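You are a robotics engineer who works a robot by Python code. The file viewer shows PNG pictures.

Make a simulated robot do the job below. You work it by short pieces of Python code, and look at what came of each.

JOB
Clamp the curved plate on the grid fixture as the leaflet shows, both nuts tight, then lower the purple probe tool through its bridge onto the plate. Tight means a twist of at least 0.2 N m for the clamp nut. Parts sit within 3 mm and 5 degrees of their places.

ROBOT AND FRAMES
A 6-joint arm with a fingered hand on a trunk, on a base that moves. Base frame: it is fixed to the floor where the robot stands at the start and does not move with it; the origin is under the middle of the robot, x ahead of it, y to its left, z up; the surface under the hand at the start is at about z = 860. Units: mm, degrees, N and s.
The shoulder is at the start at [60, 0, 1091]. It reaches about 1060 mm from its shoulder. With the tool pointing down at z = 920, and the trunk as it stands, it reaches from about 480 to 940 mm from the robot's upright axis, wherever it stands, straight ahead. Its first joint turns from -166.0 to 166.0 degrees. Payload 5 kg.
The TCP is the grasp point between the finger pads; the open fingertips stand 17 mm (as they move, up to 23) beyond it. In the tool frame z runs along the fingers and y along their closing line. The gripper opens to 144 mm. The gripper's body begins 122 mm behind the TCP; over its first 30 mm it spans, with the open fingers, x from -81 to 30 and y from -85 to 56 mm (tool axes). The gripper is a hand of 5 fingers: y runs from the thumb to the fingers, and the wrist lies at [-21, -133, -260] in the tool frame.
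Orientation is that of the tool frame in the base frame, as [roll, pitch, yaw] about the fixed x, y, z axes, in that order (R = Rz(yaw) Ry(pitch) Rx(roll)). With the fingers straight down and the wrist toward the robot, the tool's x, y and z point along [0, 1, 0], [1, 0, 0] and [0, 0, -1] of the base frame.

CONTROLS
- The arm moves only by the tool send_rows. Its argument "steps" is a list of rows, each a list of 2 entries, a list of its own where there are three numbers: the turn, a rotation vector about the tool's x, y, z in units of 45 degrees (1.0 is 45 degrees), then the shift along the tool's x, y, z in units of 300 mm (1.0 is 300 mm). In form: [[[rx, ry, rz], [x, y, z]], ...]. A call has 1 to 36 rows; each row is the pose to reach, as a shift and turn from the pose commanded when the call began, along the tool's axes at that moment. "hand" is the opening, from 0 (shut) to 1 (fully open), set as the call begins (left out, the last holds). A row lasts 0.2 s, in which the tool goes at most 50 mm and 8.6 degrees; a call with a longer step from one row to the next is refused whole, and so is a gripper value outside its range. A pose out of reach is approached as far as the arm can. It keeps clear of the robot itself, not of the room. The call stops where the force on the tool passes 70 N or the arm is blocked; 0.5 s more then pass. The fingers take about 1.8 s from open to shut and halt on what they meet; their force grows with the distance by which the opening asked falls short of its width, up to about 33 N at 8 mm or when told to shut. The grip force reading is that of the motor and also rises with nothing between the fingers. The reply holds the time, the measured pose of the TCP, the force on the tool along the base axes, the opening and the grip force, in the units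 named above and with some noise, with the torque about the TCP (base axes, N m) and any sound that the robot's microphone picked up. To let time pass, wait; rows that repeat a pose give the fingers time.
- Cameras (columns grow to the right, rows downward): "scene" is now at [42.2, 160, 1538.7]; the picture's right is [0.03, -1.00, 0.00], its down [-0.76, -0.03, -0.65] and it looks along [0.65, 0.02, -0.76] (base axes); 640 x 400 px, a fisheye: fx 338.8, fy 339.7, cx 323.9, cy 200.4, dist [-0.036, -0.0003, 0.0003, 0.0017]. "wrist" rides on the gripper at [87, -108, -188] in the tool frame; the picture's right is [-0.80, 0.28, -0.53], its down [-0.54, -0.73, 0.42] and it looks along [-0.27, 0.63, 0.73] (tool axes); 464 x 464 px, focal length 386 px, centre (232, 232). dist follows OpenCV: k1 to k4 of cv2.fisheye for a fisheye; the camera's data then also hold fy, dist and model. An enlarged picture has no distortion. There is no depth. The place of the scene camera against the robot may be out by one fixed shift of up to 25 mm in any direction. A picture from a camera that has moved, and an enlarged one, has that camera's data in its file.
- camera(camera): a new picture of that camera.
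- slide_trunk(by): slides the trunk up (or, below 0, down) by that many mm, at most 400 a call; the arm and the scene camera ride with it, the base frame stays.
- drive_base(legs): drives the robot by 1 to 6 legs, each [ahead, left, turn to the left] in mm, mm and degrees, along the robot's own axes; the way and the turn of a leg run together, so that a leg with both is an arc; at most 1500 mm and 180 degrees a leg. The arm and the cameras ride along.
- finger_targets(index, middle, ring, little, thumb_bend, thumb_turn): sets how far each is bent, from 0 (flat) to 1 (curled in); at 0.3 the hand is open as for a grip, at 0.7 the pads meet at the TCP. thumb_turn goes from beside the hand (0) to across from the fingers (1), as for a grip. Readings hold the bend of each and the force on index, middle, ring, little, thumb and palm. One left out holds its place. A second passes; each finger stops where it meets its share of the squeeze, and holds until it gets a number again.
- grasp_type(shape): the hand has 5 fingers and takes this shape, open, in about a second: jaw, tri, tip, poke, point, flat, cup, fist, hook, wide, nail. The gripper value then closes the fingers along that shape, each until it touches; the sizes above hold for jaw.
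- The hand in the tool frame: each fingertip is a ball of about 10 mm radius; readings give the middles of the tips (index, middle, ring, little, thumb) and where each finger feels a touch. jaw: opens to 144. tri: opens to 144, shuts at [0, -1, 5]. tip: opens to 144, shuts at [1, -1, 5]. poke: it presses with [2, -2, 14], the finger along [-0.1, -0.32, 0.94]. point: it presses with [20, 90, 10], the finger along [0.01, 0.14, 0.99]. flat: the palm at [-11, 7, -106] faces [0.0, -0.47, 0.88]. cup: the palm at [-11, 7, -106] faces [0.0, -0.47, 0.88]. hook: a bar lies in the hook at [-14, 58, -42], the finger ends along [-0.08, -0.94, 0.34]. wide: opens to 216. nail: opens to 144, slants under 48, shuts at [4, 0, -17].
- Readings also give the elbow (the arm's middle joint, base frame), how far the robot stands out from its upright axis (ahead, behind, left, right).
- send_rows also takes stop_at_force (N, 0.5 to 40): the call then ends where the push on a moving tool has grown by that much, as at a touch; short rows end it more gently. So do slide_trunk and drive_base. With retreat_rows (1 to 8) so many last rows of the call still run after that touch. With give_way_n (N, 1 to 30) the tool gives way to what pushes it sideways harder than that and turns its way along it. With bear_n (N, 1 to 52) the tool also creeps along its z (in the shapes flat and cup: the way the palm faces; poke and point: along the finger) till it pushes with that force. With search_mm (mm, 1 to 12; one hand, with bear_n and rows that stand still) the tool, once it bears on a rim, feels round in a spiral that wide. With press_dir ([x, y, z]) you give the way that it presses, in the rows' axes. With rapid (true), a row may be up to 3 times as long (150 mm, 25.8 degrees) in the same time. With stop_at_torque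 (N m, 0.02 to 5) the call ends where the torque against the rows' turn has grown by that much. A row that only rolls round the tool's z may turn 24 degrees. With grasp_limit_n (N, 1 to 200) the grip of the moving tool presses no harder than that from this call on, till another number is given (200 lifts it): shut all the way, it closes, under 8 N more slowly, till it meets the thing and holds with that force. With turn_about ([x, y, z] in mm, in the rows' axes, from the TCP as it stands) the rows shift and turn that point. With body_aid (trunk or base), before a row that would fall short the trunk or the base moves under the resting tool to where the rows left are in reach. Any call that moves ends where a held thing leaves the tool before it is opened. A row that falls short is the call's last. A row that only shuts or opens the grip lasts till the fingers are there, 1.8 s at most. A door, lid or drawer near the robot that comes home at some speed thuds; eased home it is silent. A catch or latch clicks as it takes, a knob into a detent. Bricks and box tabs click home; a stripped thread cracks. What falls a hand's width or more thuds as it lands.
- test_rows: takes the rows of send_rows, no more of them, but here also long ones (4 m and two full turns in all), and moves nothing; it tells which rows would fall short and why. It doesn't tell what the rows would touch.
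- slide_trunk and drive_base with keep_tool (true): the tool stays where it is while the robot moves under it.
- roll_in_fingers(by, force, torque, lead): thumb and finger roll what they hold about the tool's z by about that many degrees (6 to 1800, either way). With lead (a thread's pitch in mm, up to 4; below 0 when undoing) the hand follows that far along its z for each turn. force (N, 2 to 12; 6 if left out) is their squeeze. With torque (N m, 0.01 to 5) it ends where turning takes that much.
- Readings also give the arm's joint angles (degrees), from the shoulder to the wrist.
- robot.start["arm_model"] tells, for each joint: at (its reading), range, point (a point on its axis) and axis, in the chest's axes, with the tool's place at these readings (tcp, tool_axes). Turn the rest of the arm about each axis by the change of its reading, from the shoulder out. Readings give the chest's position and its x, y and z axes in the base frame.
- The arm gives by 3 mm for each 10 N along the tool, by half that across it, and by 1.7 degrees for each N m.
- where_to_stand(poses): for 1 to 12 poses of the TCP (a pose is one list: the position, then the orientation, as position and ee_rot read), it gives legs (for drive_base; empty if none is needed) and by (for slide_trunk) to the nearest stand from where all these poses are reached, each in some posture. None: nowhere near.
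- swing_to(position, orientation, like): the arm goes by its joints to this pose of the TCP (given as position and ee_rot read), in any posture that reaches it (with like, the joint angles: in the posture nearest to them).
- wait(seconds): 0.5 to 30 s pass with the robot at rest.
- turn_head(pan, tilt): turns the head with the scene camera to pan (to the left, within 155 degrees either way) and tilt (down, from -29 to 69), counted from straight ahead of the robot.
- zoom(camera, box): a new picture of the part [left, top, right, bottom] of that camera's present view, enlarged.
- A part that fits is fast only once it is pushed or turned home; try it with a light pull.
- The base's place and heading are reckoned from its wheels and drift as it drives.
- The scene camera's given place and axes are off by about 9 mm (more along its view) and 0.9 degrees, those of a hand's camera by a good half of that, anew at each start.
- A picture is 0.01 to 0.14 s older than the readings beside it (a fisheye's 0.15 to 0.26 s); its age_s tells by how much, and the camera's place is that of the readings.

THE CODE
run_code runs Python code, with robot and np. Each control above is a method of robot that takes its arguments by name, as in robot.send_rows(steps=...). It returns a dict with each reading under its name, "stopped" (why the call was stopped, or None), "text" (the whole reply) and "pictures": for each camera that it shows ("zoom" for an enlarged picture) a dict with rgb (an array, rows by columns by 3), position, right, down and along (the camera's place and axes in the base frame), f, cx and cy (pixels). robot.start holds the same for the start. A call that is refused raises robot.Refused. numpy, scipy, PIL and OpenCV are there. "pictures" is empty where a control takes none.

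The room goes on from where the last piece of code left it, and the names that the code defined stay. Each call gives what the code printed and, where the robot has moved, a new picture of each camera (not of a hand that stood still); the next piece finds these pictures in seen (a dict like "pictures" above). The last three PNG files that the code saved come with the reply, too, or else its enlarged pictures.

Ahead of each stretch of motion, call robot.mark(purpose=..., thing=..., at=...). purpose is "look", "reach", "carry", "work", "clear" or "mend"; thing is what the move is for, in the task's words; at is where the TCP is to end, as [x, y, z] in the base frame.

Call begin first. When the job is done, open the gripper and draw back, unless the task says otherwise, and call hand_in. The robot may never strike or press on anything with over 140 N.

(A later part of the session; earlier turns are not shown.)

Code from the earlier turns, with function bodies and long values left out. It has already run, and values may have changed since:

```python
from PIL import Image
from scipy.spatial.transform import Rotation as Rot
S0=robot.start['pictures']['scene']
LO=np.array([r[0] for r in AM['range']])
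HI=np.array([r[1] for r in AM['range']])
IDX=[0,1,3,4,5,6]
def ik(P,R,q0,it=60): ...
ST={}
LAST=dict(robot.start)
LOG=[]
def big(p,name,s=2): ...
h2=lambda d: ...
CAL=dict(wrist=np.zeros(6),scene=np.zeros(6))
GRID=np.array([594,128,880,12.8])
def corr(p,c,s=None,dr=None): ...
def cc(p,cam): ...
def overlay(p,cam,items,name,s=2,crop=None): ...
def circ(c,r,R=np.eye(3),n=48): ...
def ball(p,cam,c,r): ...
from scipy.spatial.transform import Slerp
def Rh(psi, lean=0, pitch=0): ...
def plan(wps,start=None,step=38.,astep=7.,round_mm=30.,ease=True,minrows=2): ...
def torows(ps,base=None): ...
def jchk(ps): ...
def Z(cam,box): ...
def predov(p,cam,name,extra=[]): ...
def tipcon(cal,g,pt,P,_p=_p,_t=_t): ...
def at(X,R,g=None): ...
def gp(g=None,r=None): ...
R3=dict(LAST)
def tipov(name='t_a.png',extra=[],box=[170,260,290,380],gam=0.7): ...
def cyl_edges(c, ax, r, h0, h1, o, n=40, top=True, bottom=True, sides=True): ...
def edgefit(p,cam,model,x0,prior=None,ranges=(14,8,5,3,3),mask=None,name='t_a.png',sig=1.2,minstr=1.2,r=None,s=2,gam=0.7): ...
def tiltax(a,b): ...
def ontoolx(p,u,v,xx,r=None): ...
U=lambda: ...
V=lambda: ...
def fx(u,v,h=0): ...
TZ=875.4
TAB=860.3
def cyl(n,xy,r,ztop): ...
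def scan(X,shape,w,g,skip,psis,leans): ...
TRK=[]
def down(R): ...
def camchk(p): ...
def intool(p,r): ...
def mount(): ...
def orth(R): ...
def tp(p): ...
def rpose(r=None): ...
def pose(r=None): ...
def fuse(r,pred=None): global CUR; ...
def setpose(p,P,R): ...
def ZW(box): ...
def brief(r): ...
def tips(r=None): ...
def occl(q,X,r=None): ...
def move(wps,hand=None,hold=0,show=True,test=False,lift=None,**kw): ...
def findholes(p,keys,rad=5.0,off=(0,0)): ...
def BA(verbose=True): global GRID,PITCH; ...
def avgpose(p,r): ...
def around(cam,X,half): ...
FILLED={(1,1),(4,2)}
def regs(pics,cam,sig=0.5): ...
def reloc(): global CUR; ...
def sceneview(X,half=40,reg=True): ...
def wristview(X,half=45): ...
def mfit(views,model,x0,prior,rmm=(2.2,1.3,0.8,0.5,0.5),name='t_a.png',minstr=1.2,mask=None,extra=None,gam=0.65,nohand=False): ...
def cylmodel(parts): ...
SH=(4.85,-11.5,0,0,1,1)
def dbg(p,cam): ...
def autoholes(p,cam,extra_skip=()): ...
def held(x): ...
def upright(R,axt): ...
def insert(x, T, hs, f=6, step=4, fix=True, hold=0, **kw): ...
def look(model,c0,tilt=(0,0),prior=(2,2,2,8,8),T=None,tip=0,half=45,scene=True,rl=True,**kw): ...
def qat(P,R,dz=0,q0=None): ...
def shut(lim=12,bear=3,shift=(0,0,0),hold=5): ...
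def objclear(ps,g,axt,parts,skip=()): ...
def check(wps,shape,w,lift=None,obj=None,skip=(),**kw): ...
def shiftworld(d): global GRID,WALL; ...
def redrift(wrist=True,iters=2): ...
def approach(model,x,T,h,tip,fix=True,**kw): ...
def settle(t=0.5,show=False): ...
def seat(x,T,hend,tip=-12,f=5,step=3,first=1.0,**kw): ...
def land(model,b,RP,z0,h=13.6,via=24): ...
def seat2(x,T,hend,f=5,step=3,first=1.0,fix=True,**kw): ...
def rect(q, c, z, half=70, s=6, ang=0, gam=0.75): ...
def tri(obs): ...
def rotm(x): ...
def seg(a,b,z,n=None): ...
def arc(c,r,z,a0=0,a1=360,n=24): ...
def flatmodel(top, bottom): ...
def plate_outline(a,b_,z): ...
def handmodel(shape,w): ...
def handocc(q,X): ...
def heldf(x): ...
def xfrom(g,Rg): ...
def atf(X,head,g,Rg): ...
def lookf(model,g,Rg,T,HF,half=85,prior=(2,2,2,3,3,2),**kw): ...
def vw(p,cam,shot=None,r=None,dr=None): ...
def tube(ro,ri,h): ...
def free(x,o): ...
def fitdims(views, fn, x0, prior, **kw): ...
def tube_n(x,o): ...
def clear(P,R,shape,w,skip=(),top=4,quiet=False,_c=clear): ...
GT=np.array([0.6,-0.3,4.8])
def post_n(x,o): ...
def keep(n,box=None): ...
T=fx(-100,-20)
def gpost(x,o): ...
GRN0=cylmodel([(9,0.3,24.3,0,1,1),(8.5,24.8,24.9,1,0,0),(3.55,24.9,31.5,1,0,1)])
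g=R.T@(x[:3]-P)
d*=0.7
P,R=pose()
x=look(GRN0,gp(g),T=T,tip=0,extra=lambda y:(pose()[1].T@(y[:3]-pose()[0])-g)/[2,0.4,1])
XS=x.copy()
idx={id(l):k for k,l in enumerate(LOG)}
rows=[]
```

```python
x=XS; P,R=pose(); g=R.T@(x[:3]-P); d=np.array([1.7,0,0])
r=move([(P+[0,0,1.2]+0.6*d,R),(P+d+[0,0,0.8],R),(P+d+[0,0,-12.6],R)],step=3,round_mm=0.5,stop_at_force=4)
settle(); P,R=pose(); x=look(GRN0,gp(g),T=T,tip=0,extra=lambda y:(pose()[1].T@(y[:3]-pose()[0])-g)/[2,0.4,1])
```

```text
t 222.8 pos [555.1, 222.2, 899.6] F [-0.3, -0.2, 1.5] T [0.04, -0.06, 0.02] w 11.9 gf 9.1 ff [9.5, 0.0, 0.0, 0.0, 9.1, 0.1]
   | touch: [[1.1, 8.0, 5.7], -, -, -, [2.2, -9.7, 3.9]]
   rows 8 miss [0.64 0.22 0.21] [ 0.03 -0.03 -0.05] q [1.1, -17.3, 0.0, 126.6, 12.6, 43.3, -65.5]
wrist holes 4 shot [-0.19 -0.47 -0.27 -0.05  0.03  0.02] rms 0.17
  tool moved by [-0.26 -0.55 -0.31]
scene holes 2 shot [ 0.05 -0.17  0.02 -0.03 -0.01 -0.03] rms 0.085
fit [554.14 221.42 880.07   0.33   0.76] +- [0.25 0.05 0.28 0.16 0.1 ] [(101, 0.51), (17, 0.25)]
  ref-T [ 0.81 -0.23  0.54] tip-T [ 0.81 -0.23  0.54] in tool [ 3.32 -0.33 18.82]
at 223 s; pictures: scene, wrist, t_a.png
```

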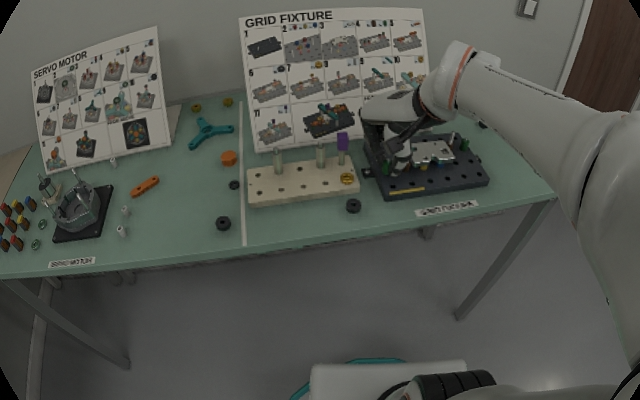

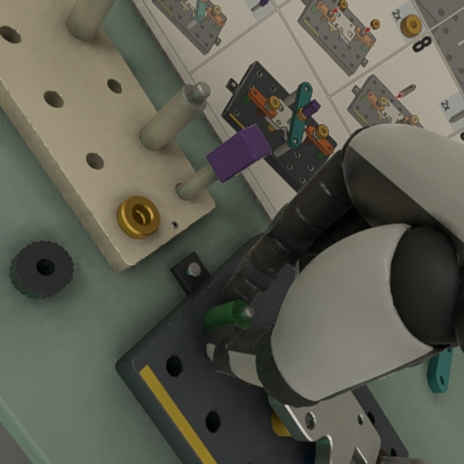

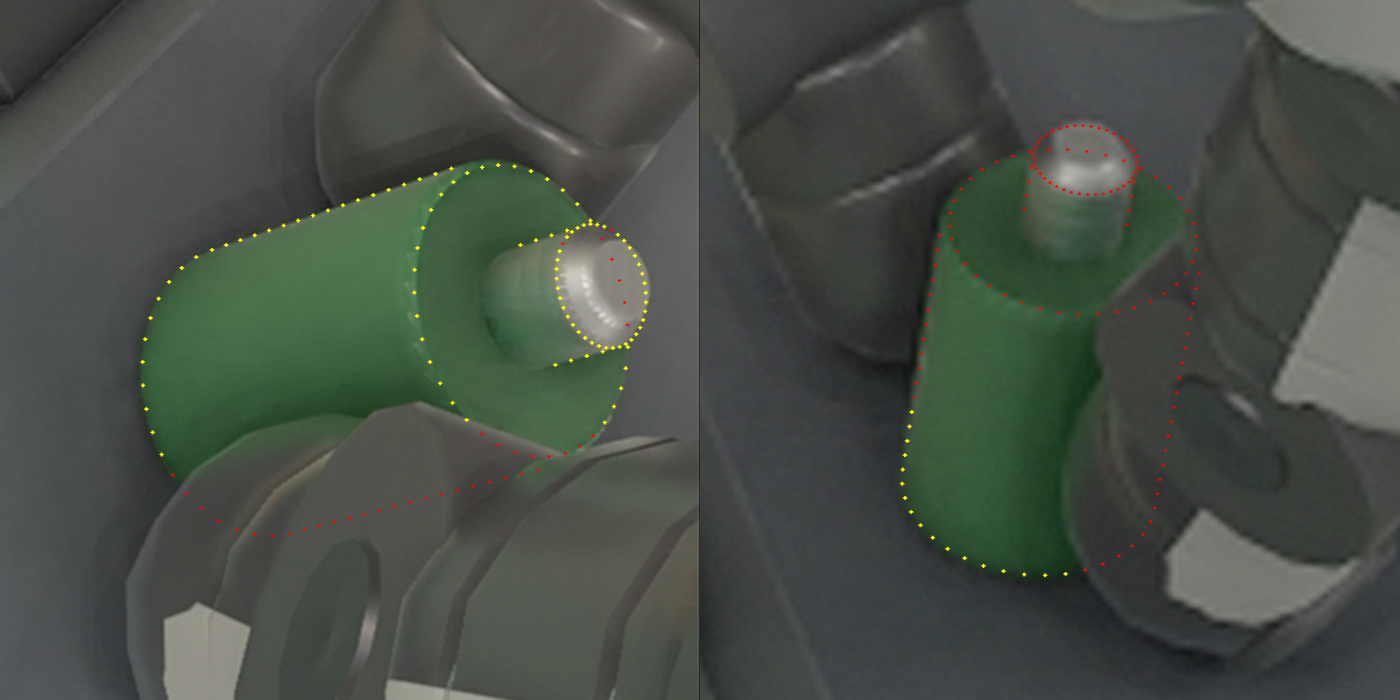

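```python
FILLED.add((0,1)); cyl('gL',fx(-100,-20),9,GRID[2]+25.6); cyl('gL_',fx(-100,-20),3.6,GRID[2]+33)
q=sceneview([517,737,TAB+6],34,reg=False); ST['s2_clL']=q
im1=rect(q,[517,737],TAB+10,half=55,s=6,ang=136)
q2=vw(ST['w3_plate'],'wrist','w3',R3); im2=rect(q2,[517,737],TAB+10,half=55,s=6,ang=136)
Image.fromarray(np.hstack([im1,im2])).save('t_a.png')
p=Z('scene',[245,58,330,112]); big(p,'t_b.png',1)
big(q,'t_c.png',1)
```

```text
at 223 s; pictures: t_a.png, t_b.png, t_c.png
```

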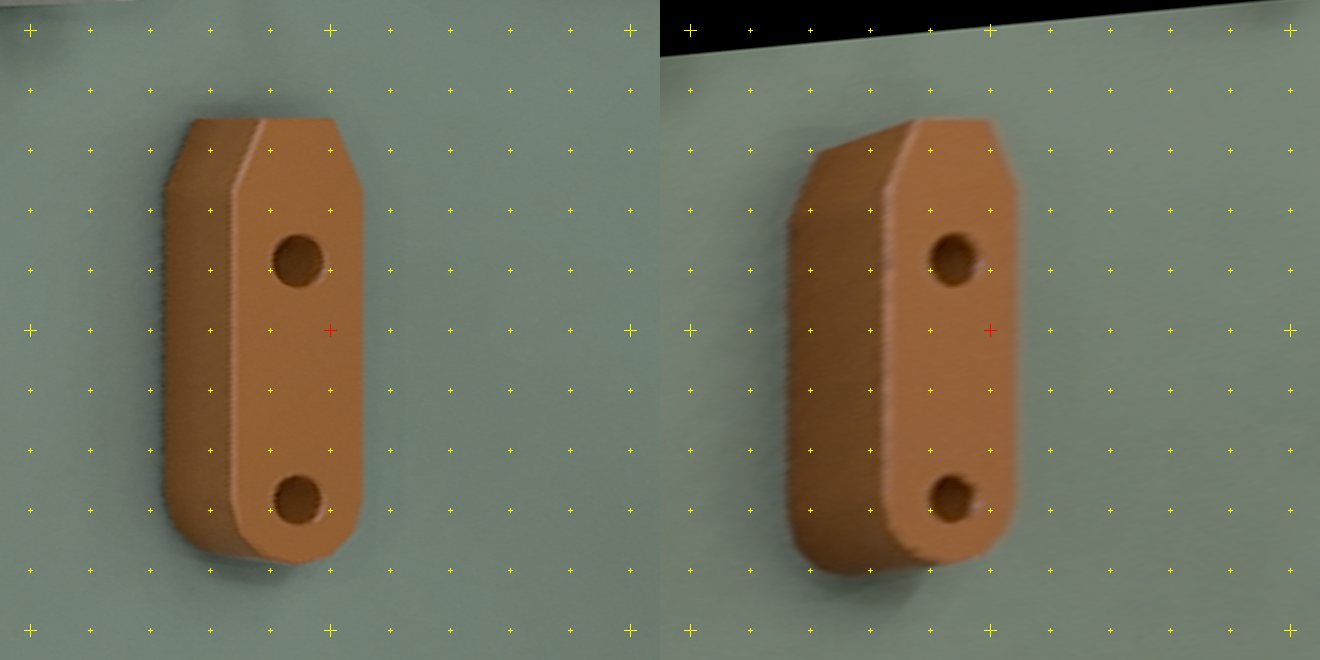

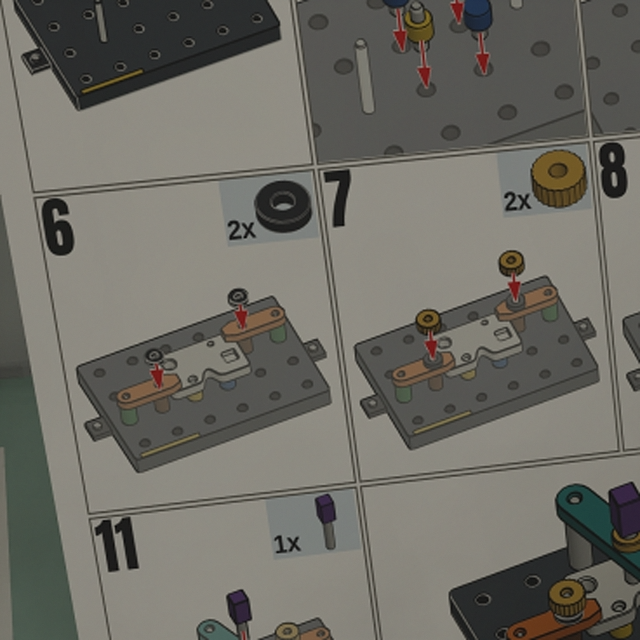

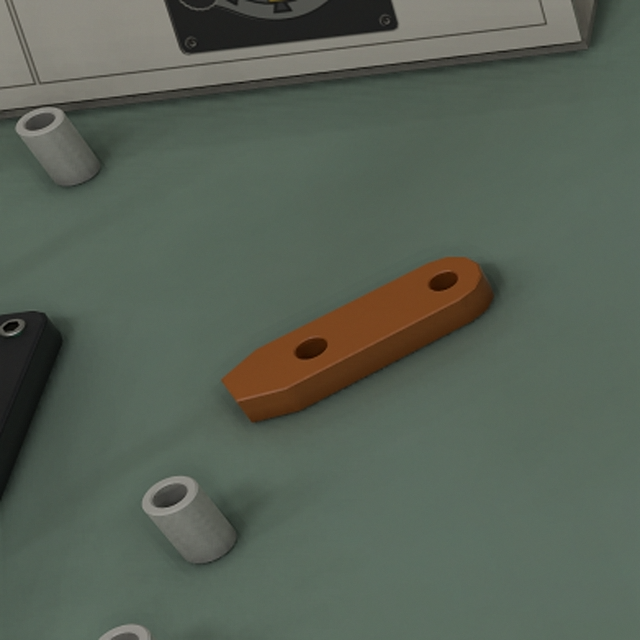

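```python
def clamp_outline(z,w=11.,nose=24.,inset=0):
    w-=inset
    return [seg((-40,-w),(11.5,-w),z,18),seg((12.3,-w+0.3),(nose-inset-0.3,-5.8+inset),z,5),seg((nose-inset,-5.3),(nose-inset,5.3),z,5),seg((nose-inset-0.3,5.8-inset),(12.3,w-0.3),z,5),seg((11.5,w),(-40,w),z,18),arc((-40,0),w-0.15,z,95,265,12)]
def mkclamp(th=10,w=11,nose=24,r1=4.4,r2=4.2): return flatmodel(clamp_outline(th-0.15,w,nose,0.15)+[arc((0,0),r1,th,n=16),arc((-40,0),r2,th,n=16)],clamp_outline(0.15,w,nose))
def clamp_n(x,o): return mkclamp(*x[6:11])(x,o)
clamp_n.vis=mkclamp().vis
a=np.radians(136); e=np.array([np.cos(a),np.sin(a)]); rt=np.array([np.sin(a),-np.cos(a)]); c=np.array([517,737])+11.6*e-5.6*rt
q['cam']='scene'; x=mfit([q,q2],clamp_n,np.r_[c,TAB,0,0,136,10,11,24,4.4,4.2],(3,3,.5,.3,.3,2,1.5,.6,1,.5,.5),nohand=True)
xcl=x.copy()
w5=ST['w5_right']; w5['cam']='wrist'
s1=ST['s1_right']
print(type(s1), s1.get('cam'))
im1=rect(w5,[883,-123],TAB+10,half=55,s=6,ang=-57); im2=rect(w5,[813,-122],TAB+5,half=27.5,s=12,ang=0)
Image.fromarray(np.hstack([im1,im2])).save('t_b.png')
qn=sceneview([812,655,TAB+6],30,reg=False); ST['s2_nuts']=qn
Image.fromarray(np.hstack([rect(v_,[790,655],TAB+12,half=80,s=3.5,ang=0) for v_ in (qn,ST['w6_nuts'],ST['w7_nuts'])])).save('t_c.png')
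```

```text
fit [505.44 742.04 859.96  -0.06  -0.2  136.1    9.48  11.15  23.87   4.17   3.93] +- [0.16 0.15 0.16 0.24 0.23 0.32 0.08 0.08 0.13 0.09 0.09] [(123, 0.24), (124, 0.25)]
<class 'dict'> None
at 223 s; pictures: t_a.png, t_b.png, t_c.png
```

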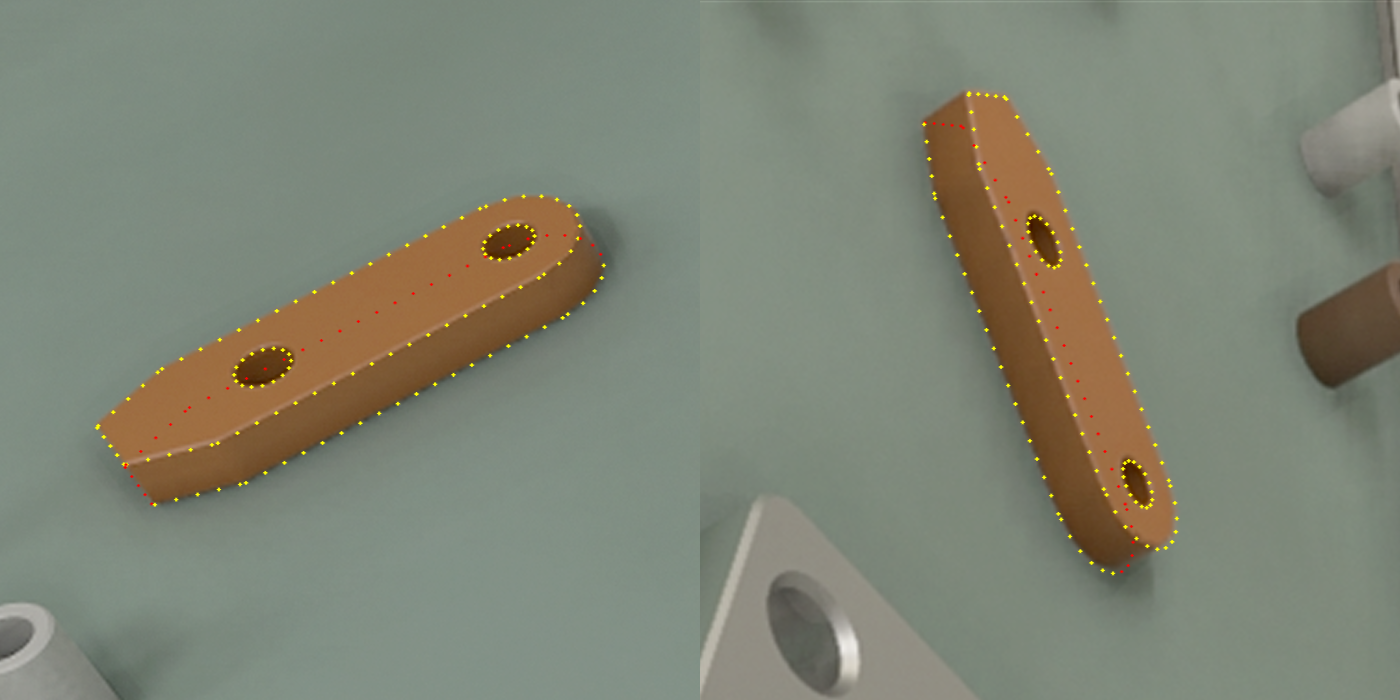

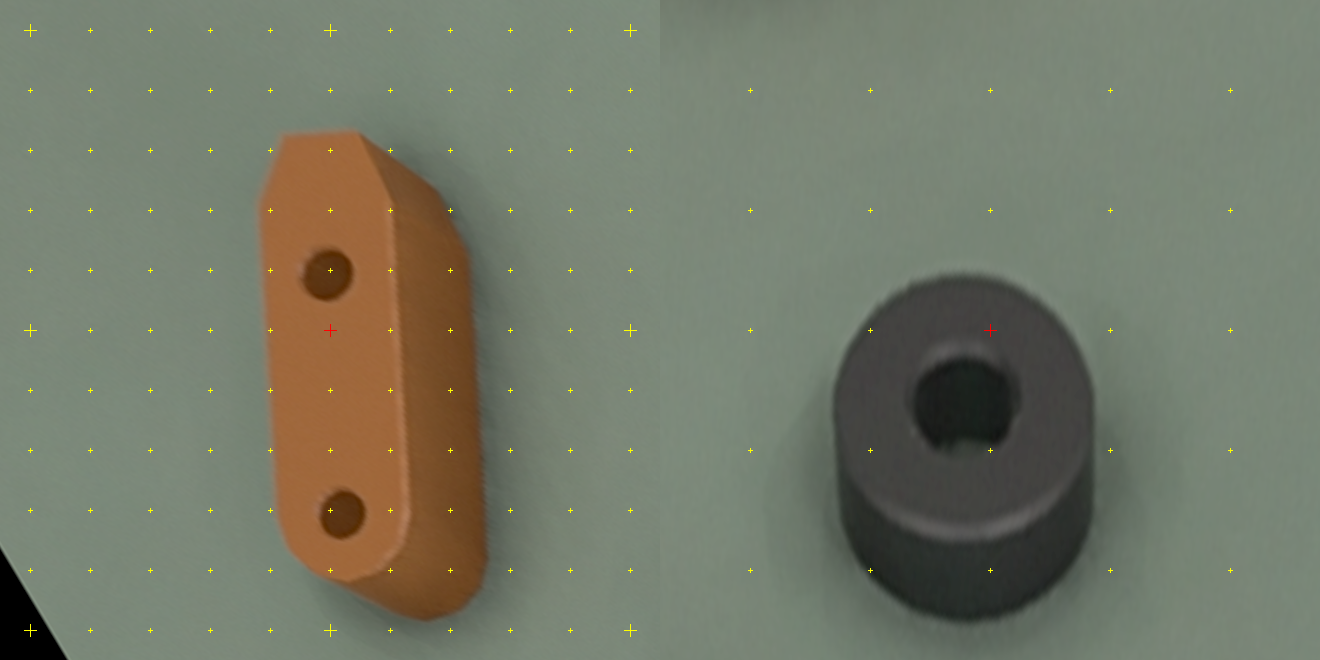

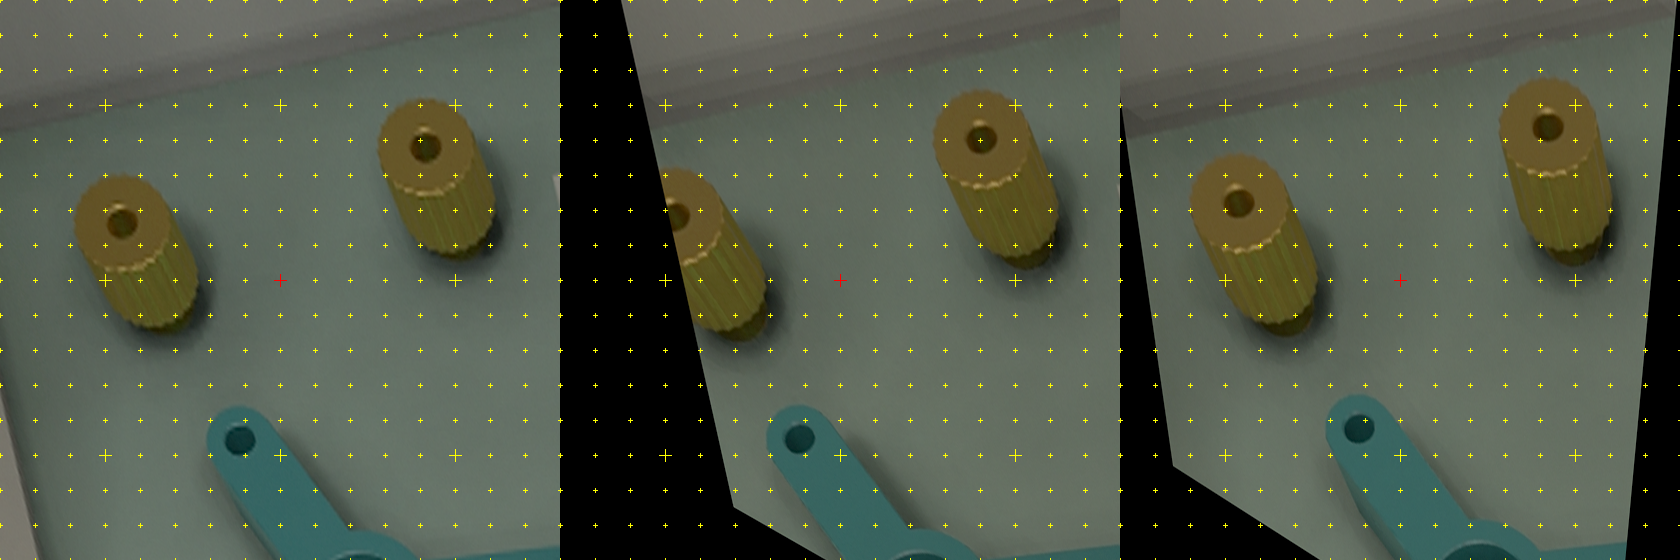

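```python
CLAMP=mkclamp(9.7,11.1,23.9,4.25,4.0)
def nut_n(x,o): return cylmodel([(x[5],x[6],x[7],1,1,1),(x[8],0.2,x[6],0,1,1),(4.1,x[7]-0.1,x[7],1,0,0)])(x,o)
nut_n.vis=cylmodel([(13.5,4,16,1,1,1),(9,0,4,0,1,1)]).vis
qn2=sceneview([823,612,TAB+8],14,reg=False); qn1=sceneview([803,697,TAB+8],14,reg=False)
w7=ST['w7_nuts']; w6=ST['w6_nuts']
x=mfit([qn2,w7],nut_n,np.r_[822,611,TAB,0,0,13.5,4,16,9],(6,6,.3,.2,.2,1,3,4,3),nohand=True,rmm=(3,2.2,1.3,.8,.6,.6)); xn2=x
x=mfit([qn1,w7],nut_n,np.r_[801,697,TAB,0,0,13.5,4,16,9],(6,6,.3,.2,.2,1,3,4,3),nohand=True,rmm=(3,2.2,1.3,.8,.6,.6),name='t_b.png'); xn1=x
a=np.radians(-57); e=np.array([np.cos(a),np.sin(a)]); rt=np.array([np.sin(a),-np.cos(a)]); c=np.array([883,-123])+9.3*e-0.4*rt
xcr=mfit([w5],CLAMP,np.r_[c,TAB,0,0,-53.5],(3,3,.2,.3,.3,2),nohand=True,name='t_c.png')
```

```text
Traceback (most recent call last):
  File "code122", line 7, in <module>
    x=mfit([qn2,w7],nut_n,np.r_[822,611,TAB,0,0,13.5,4,16,9],(6,6,.3,.2,.2,1,3,4,3),nohand=True,rmm=(3,2.2,1.3,.8,.6,.6)); xn2=x
  File "code51", line 71, in mfit
    sol=least_squares(res,x,diff_step=None); x=sol.x
  File "code51", line 68, in res
    e=((proj(q,model(y,q['position'])[0])-tgt)*nn).sum(1)*w; o.append(np.sign(e)*np.sqrt(2*np.log1p(e*e/(2*c*c)))*c)
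        ~~~~~~~~~~~~~~~~~~~~~~~~~~~~~~~~~^~~~
ValueError: operands could not be broadcast together with shapes (142,2) (144,2)
at 223 s; pictures: 535_zoom.png, 536_zoom.png
```

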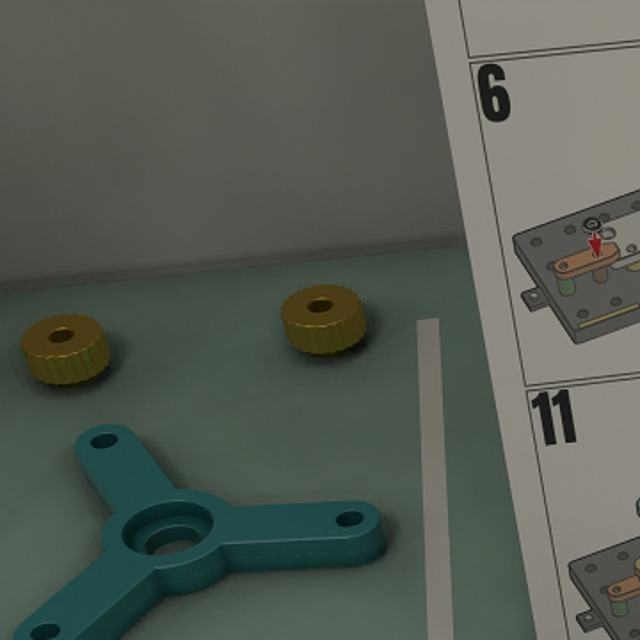

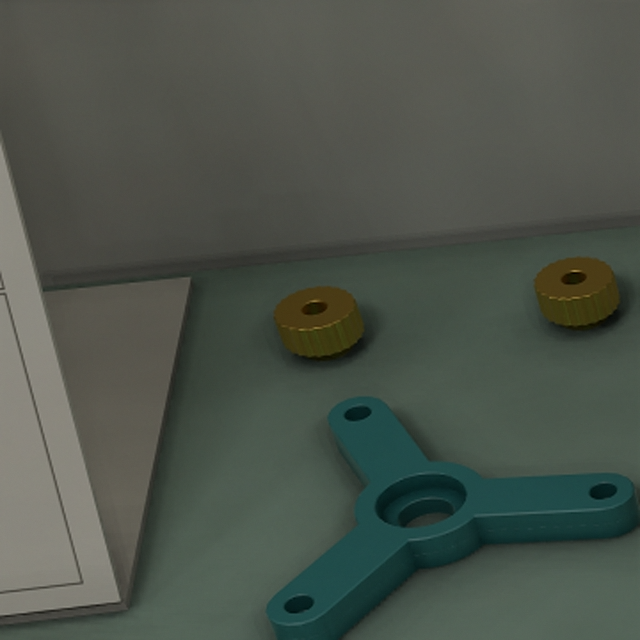

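```python
def cylfix(parts_fn,ref):
    # cylinders whose sizes vary, sampled as the reference sizes are
    def m(x,o):
        ax=tiltax(x[3],x[4]); Xs=[];Ts=[]
        for (r_,h0,h1,t_,b_,s_),(rr,g0,g1,*_) in zip(parts_fn(x),ref):
            X,T_=cyl_edges(x[:3],ax,rr,g0,g1,o,top=t_,bottom=b_,sides=s_); D=X-x[:3]; h=D@ax; rad=D-h[:,None]*ax
            Xs.append(x[:3]+rad*r_/rr+ax*(h0+(h-g0)/(g1-g0)*(h1-h0))[:,None]); Ts.append(T_)
        return np.concatenate(Xs),np.concatenate(Ts)
    m.vis=lambda x,o,X: cylmodel(parts_fn(x)).vis(x,o,X); return m
nf=lambda x:[(x[5],x[6],x[7],1,1,1),(x[8],0.2,x[6],0,1,1),(4.1,x[7]-0.1,x[7],1,0,0)]
nut_n=cylfix(nf,nf([0]*5+[13.5,4,16,9]))
x=mfit([qn2,w7],nut_n,np.r_[820,611,TAB,0,0,13.5,6,18,9],(6,6,.3,.2,.2,1,3,4,3),nohand=True,rmm=(3,2.2,1.3,.8,.6,.6)); xn2=x
x=mfit([qn1,w7],nut_n,np.r_[799,696,TAB,0,0,13.5,6,18,9],(6,6,.3,.2,.2,1,3,4,3),nohand=True,rmm=(3,2.2,1.3,.8,.6,.6),name='t_b.png'); xn1=x
a=np.radians(-57); e=np.array([np.cos(a),np.sin(a)]); rt=np.array([np.sin(a),-np.cos(a)]); c=np.array([883,-123])+9.3*e-0.4*rt
xcr=mfit([w5],CLAMP,np.r_[c,TAB,0,0,-53.5],(3,3,.2,.3,.3,2),nohand=True,name='t_c.png')
```

```text
fit [814.91 608.55 861.34  -0.     0.    13.59   9.42  19.51   2.94] +- [0.32 0.1  0.2  0.17 0.16 0.04 0.17 0.15 0.17] [(136, 0.61), (138, 0.32)]
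fit [789.41 691.44 861.25   0.03  -0.07  13.48  11.95  21.99  -1.98] +- [0.35 0.17 0.21 0.16 0.15 0.04 0.15 0.13 0.15] [(136, 0.24), (139, 0.25)]
fit [ 889.09 -130.59  860.26   -0.14   -0.01  -53.71] +- [0.37 0.1  0.19 0.2  0.19 0.28] [(125, 0.26)]
at 223 s; pictures: t_a.png, t_b.png, t_c.png
```

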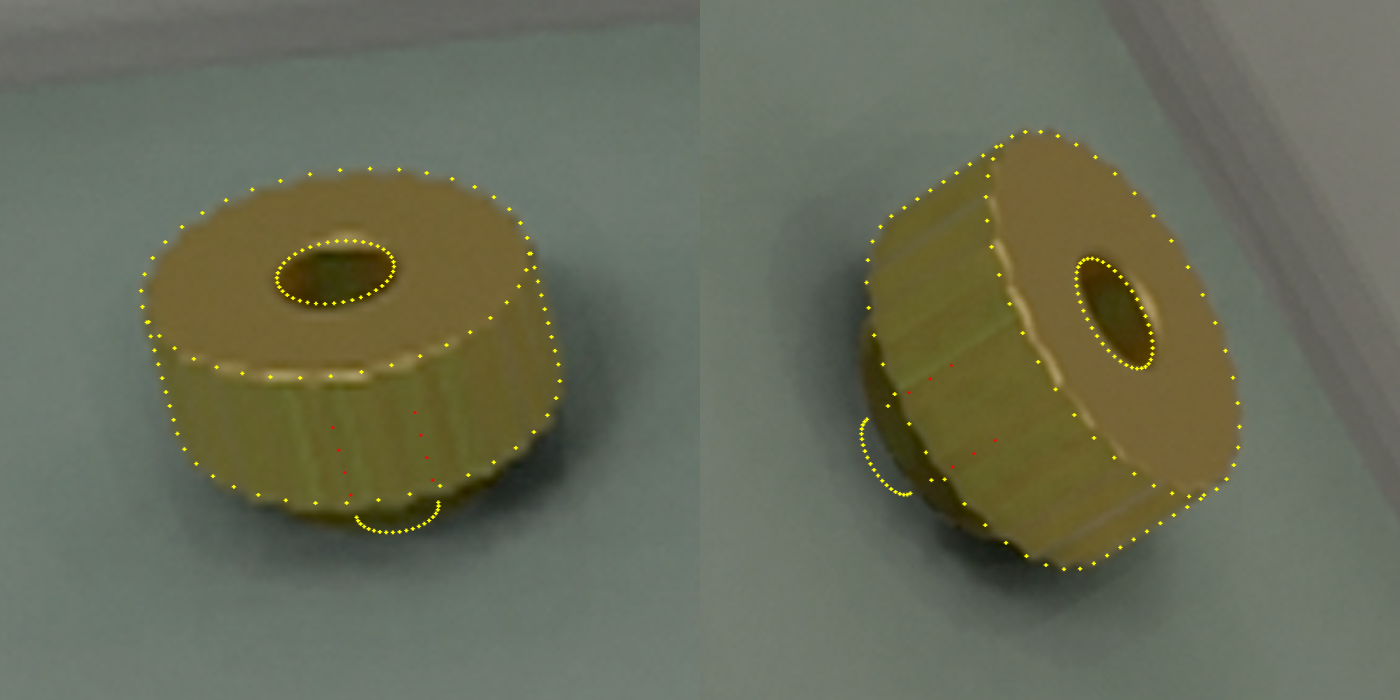

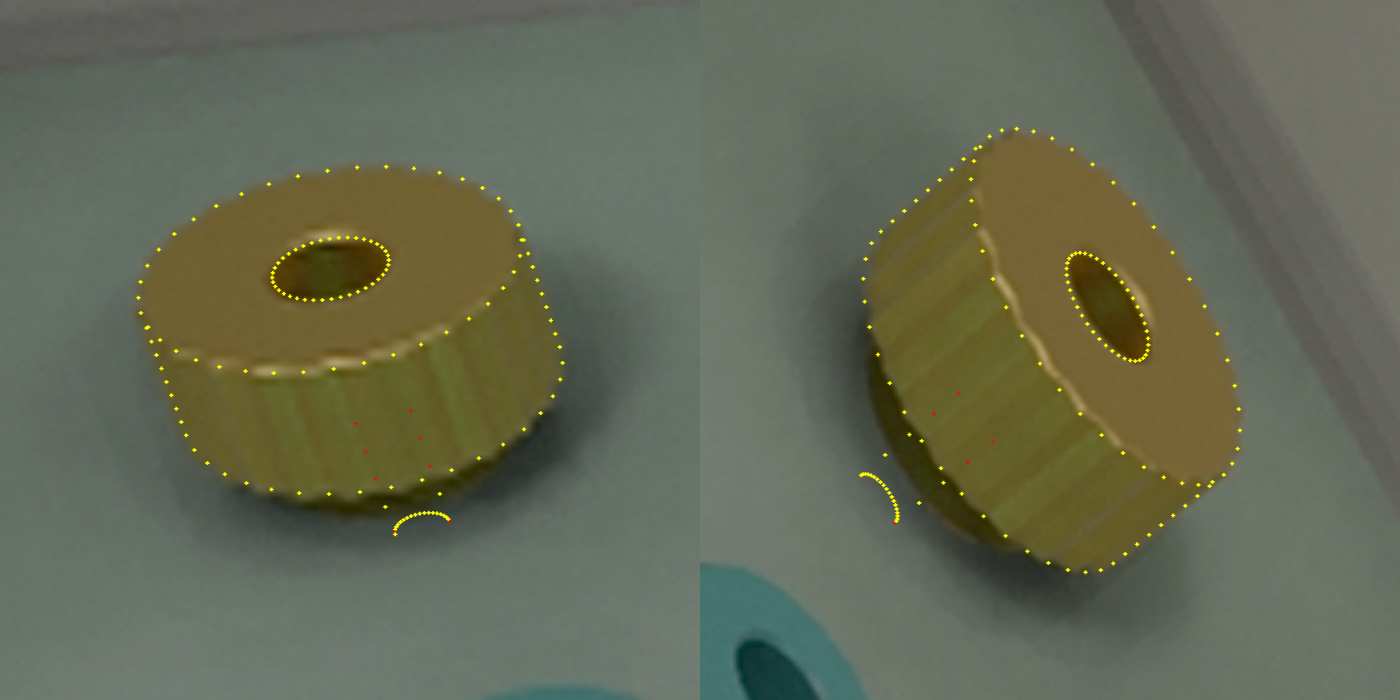

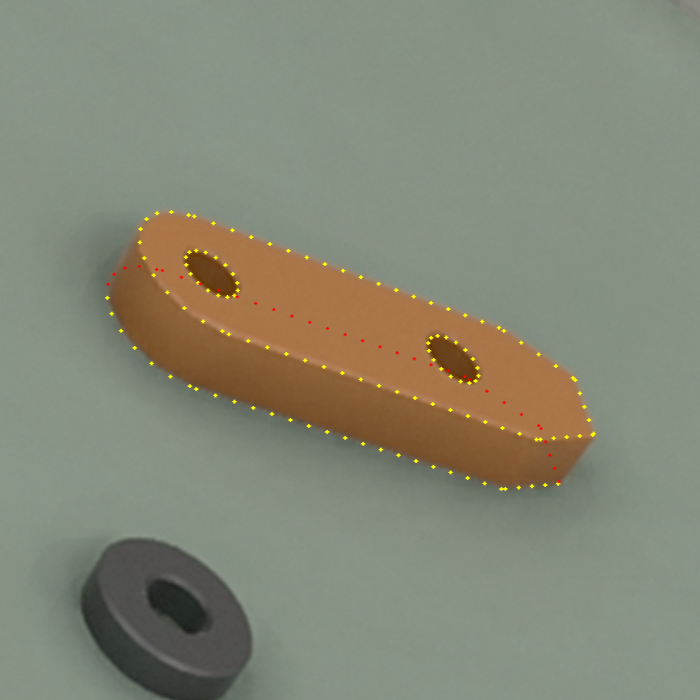

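```python
GNL=np.array([4,-1.8,-17.])
print(LO,HI,IDX)
def qst(P,R,dx=0,dy=0,dz=0):
    q=np.array(LAST['joint angles']); C=np.array(LAST['chest position'])+[dx,dy,dz]; A=np.array(LAST['chest axes']).T; P0,Rs=pose(); sl=Slerp([0,1],Rot.from_matrix(np.array([Rs,R])))
    for t in np.linspace(0,1,10): q,e=ik(A.T@(P0*(1-t)+P*t-C),A.T@sl(t).as_matrix(),q,25)
    return np.r_[q[IDX],e].round()
nut1=np.array([803,698,TAB]); nut2=np.array([825,612,TAB])
for X in (nut1,nut2):
    for pt in (3,12,20):
        print(X,pt,[(ps,)+clear(*at(X+[0,0,15],Rh(ps,0,pt),GNL),'nail',38,quiet=True) for ps in (-40,-20,13,45,60,75,90)])
jobs={'clL':at([514,733.7,TAB+13.5],Rh(46,0,3),GNL),'plR':at(fx(72,20,39),Rh(13,0,3),GNL),'clR':at([882,-121,TAB+13.5],Rh(36,10,3),GNL),'plL':at(fx(-72,-20,39),Rh(13,10,3),GNL),'plLhi':at(fx(-72,-20,85),Rh(13,10,3),GNL),
 'waL':at([529,527,TAB+13.5],Rh(35,0,3),GNL),'waR':at([807,-120,TAB+13.5],Rh(13,0,3),GNL),'n1':at(nut1+[0,0,15],Rh(60,0,3),GNL),'n1hi':at(nut1+[0,0,55],Rh(60,0,3),GNL),'n2':at(nut2+[0,0,15],Rh(60,0,3),GNL),
 'p1':at([551,433.5,TZ+42],Rh(35,0),GT),'p1hi':at([551,433.5,TZ+130],Rh(35,0),GT),'p2':at([568.5,351.5,TZ+42],Rh(35,0),GT),'p2hi':at([568.5,351.5,TZ+130],Rh(35,0),GT),'nutL':at(fx(-60,-20,70),Rh(13,0,3),GNL)}
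for st in ((0,0,0),(0,0,60),(30,0,50),(55,0,70)):
    print(st)
    for n,(P_,R_) in jobs.items(): print('   ',n,qst(P_,R_,*st))
```

```text
[-164.  -84.    0.    2. -164. -164. -172.] [164. 118.   0. 147. 164. 164. 172.] [0, 1, 3, 4, 5, 6]
[803.  698.  860.3] 3 [(-40, -21.3, 'leaf_servo', 'palm3'), (-20, -10.0, 'wall', 'idx1'), (13, -18.4, 'wall', 'idx1'), (45, -21.9, 'wall', 'lit1'), (60, -30.4, 'wall', 'lit1'), (75, -36.2, 'leaf_grid', 'palm4'), (90, -37.3, 'wall', 'palm0')]
[803.  698.  860.3] 12 [(-40, -30.1, 'leaf_servo', 'palm2'), (-20, -10.5, 'leaf_servo', 'th2'), (13, -10.8, 'wall', 'idx1'), (45, -15.8, 'wall', 'lit1'), (60, -39.2, 'leaf_grid', 'palm4'), (75, -51.1, 'leaf_grid', 'palm4'), (90, -33.7, 'wall', 'palm0')]
[803.  698.  860.3] 20 [(-40, -25.9, 'leaf_servo', 'palm2'), (-20, -19.9, 'leaf_servo', 'th2'), (13, -3.0, 'wall', 'idx1'), (45, -9.9, 'wall', 'lit1'), (60, -49.6, 'leaf_grid', 'palm4'), (75, -43.8, 'leaf_grid', 'palm4'), (90, -30.5, 'wall', 'palm0')]
[825.  612.  860.3] 3 [(-40, -10.3, 'leaf_grid', 'lit2'), (-20, -11.7, 'wall', 'idx1'), (13, -20.1, 'wall', 'idx1'), (45, -46.6, 'leaf_grid', 'palm4'), (60, -53.0, 'leaf_grid', 'palm4'), (75, -40.5, 'leaf_grid', 'palm4'), (90, -38.9, 'wall', 'palm0')]
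[825.  612.  860.3] 12 [(-40, -16.0, 'leaf_servo', 'cam0'), (-20, -7.6, 'leaf_grid', 'palm0'), (13, -21.1, 'leaf_grid', 'palm1'), (45, -43.6, 'leaf_grid', 'palm4'), (60, -50.3, 'leaf_grid', 'palm4'), (75, -51.6, 'leaf_grid', 'palm4'), (90, -35.3, 'wall', 'palm0')]
[825.  612.  860.3] 20 [(-40, -16.0, 'leaf_servo', 'cam0'), (-20, -6.4, 'leaf_grid', 'lit2'), (13, -20.9, 'leaf_grid', 'palm1'), (45, -46.3, 'leaf_grid', 'palm4'), (60, -50.6, 'leaf_grid', 'palm4'), (75, -45.4, 'leaf_grid', 'palm4'), (90, -32.1, 'wall', 'palm0')]
(0, 0, 0)
    clL [-53.  20.  92. -18.  33.   5.   0.]
    plR [ 22.  -1. 112.  23.  47. -69.   0.]
    clR [ 29.  73.   3.   5.  93. -96.   9.]
    plL [ -1. -20. 129.  -9.  34. -24.   0.]
    plLhi [ -1. -21. 124. -11.  42. -26.   0.]
    waL [-38.  -1. 119. -11.  26.  -0.   0.]
    waR [ 31.  41.  60.  17.  62. -76.   0.]
    n1 [-31.  74.   2.  -4.  81. -53.  18.]
    n1hi [-31.  60.  23.   1.  71. -52.  27.]
    n2 [-24.  68.  12.   1.  80. -61.   0.]
    p1 [-25.  -8. 115.  -1.  43. -27.   0.]
    p1hi [-25.  -9. 104.  -8.  57. -28.   0.]
    p2 [-13. -10. 117.   8.  47. -46.   0.]
    p2hi [-13. -11. 105.   0.  61. -45.   0.]
    nutL [  8. -18. 124.  10.  45. -45.   0.]
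(0, 0, 60)
    clL [-53.  24.  96. -19.  25.  11.   0.]
    plR [ 22.   2. 117.  32.  39. -76.   0.]
    clR [ 29.  67.  23.  13.  79. -98.   0.]
    plL [ -1. -16. 135.  -6.  23. -21.   0.]
    plLhi [ -1. -19. 131.  -8.  32. -23.   0.]
    waL [-38.   3. 123. -11.  16.   5.   0.]
    waR [ 31.  43.  66.  23.  55. -79.   0.]
    n1 [-31.  75.   8.   0.  73. -53.   8.]
    n1hi [-31.  75.   3.  -3.  79. -53.  14.]
    n2 [-24.  61.  33.  10.  64. -63.   0.]
    p1 [-25.  -5. 121.   4.  33. -27.   0.]
    p1hi [-25.  -9. 112.  -4.  47. -27.   0.]
    p2 [-13.  -7. 123.  16.  37. -49.   0.]
    p2hi [-13. -10. 113.   6.  51. -45.   0.]
    nutL [  8. -16. 130.  18.  35. -49.   0.]
(30, 0, 50)
    clL [-56.  20.  99. -23.  25.  16.   0.]
    plR [ 24.  -3. 121.  31.  41. -77.   0.]
    clR [  30.   55.   43.   18.   72. -102.    0.]
    plL [ -1. -22. 139.  -7.  26. -22.   0.]
    plLhi [ -1. -25. 134.  -9.  35. -24.   0.]
    waL [-41.  -1. 126. -18.  18.  12.   0.]
    waR [ 33.  38.  73.  25.  54. -82.   0.]
    n1 [-32.  59.  36.   7.  60. -53.   0.]
    n1hi [-32.  60.  28.   3.  67. -52.   0.]
    n2 [-25.  52.  48.  14.  57. -63.   0.]
    p1 [-27. -10. 124.   1.  34. -23.   0.]
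    p1hi [-27. -13. 115.  -6.  49. -24.   0.]
    p2 [-14. -12. 126.  13.  38. -46.   0.]
    p2hi [-14. -15. 116.   4.  53. -43.   0.]
    nutL [  8. -21. 133.  16.  38. -49.   0.]
(55, 0, 70)
    clL [-58.  20. 103. -29.  22.  26.   0.]
    plR [ 26.  -5. 126.  35.  40. -82.   0.]
    clR [  31.   50.   55.   22.   66. -106.    0.]
    plL [ -2. -26. 144.  -7.  24. -21.   0.]
    plLhi [ -2. -29. 139.  -9.  33. -23.   0.]
    waL [-43.  -2. 131. -27.  15.  25.   0.]
    waR [ 34.  35.  80.  29.  51. -86.   0.]
    n1 [-33.  53.  49.  12.  51. -53.   0.]
    n1hi [-33.  52.  45.   8.  56. -52.   0.]
    n2 [-26.  47.  59.  18.  50. -65.   0.]
    p1 [-29. -13. 129.  -0.  31. -19.   0.]
    p1hi [-29. -17. 120.  -7.  46. -21.   0.]
    p2 [-15. -15. 132.  15.  35. -46.   0.]
    p2hi [-15. -19. 122.   4.  50. -42.   0.]
    nutL [  9. -25. 139.  19.  36. -51.   0.]
at 223 s; pictures: none, as the robot has not moved
```

```python
p=Z('scene',[120,0,290,170]); ST['s2_gap']=p; big(p,'t_a.png',1)
p=Z('scene',[0,0,200,200]); ST['s2_left']=p; big(p,'t_b.png',1)
big(S0,'t_c.png',2)
```

```text
at 223 s; pictures: t_a.png, t_b.png, t_c.png
```

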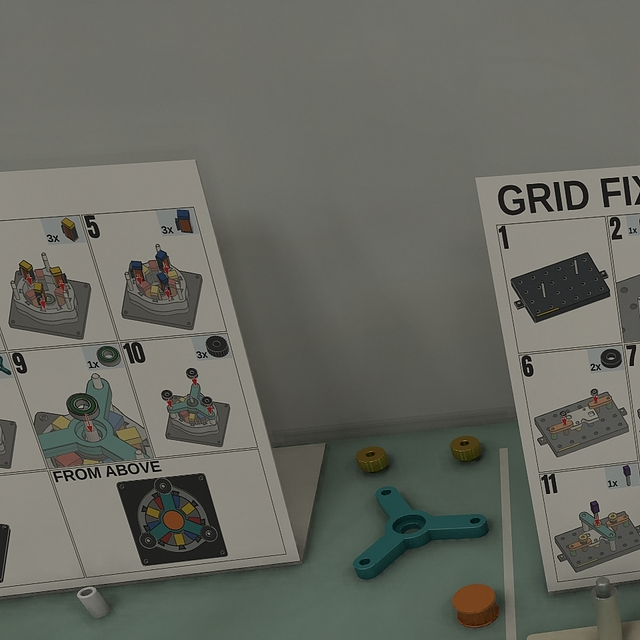

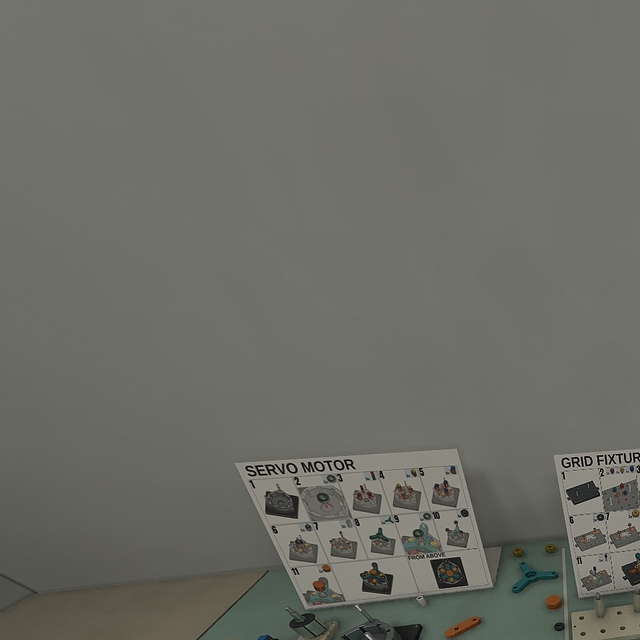

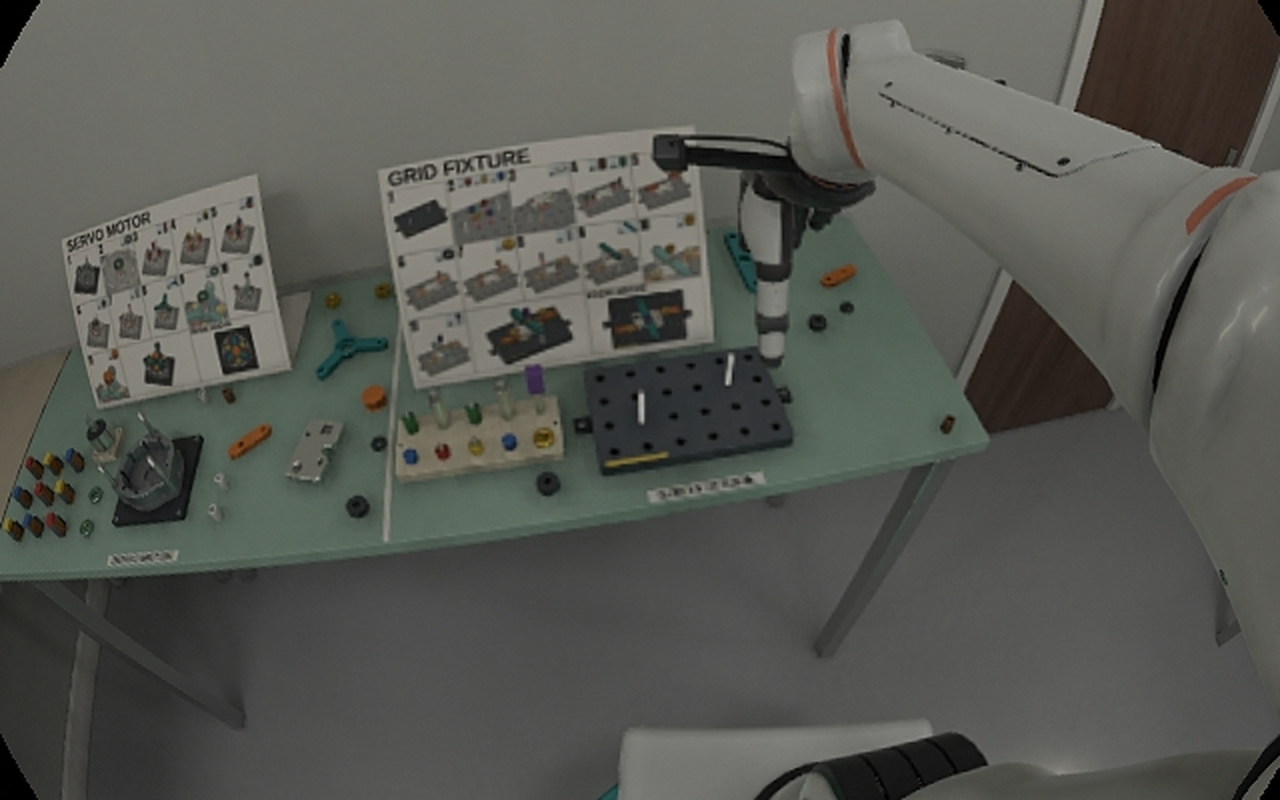

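```python
uvw=lambda X: np.array([(np.asarray(X)[:2]-GRID[:2])@U()[:2],(np.asarray(X)[:2]-GRID[:2])@V()[:2]])
nf=lambda x:[(x[5],x[6],x[6]+10.1,1,1,1),(x[7],0.2,x[6],0,1,0),(4.1,x[6]+10,x[6]+10.1,1,0,0)]
nut_n=cylfix(nf,nf([0]*5+[13.7,4,10]))
xn2=mfit([qn2,w7],nut_n,np.r_[824.5,612.2,TAB,0,0,13.7,4,10.5],(3,3,.1,.2,.2,.3,1,.7),nohand=True,rmm=(1.5,1.,.8,.6,.5))
xn1=mfit([qn1,w7],nut_n,np.r_[802.5,698,TAB,0,0,13.7,4,10.5],(3,3,.1,.2,.2,.3,1,.7),nohand=True,rmm=(1.5,1.,.8,.6,.5),name='t_b.png')
print(uvw(xn1),uvw(xn2))
c=fx(-460,320); qg=corr(ST['s2_gap'],CAL['scene'],np.zeros(6))
Image.fromarray(np.hstack([rect(v_,c,TAB,half=130,s=3,ang=GRID[3]) for v_ in (qg,ST['w7_full'])])).save('t_c.png')
```

```text
fit [826.73 613.   860.31  -0.02  -0.02  13.87   2.55  10.46] +- [0.39 0.14 0.1  0.18 0.18 0.05 0.23 0.35] [(124, 0.24), (65, 0.51)]
fit [802.1  698.07 860.27  -0.04   0.    13.82   4.47   9.97] +- [0.28 0.15 0.1  0.18 0.18 0.05 0.15 0.16] [(130, 0.22), (65, 0.58)]
[-508.55  329.21] [-420.12  334.14]
at 223 s; pictures: t_a.png, t_b.png, t_c.png
```

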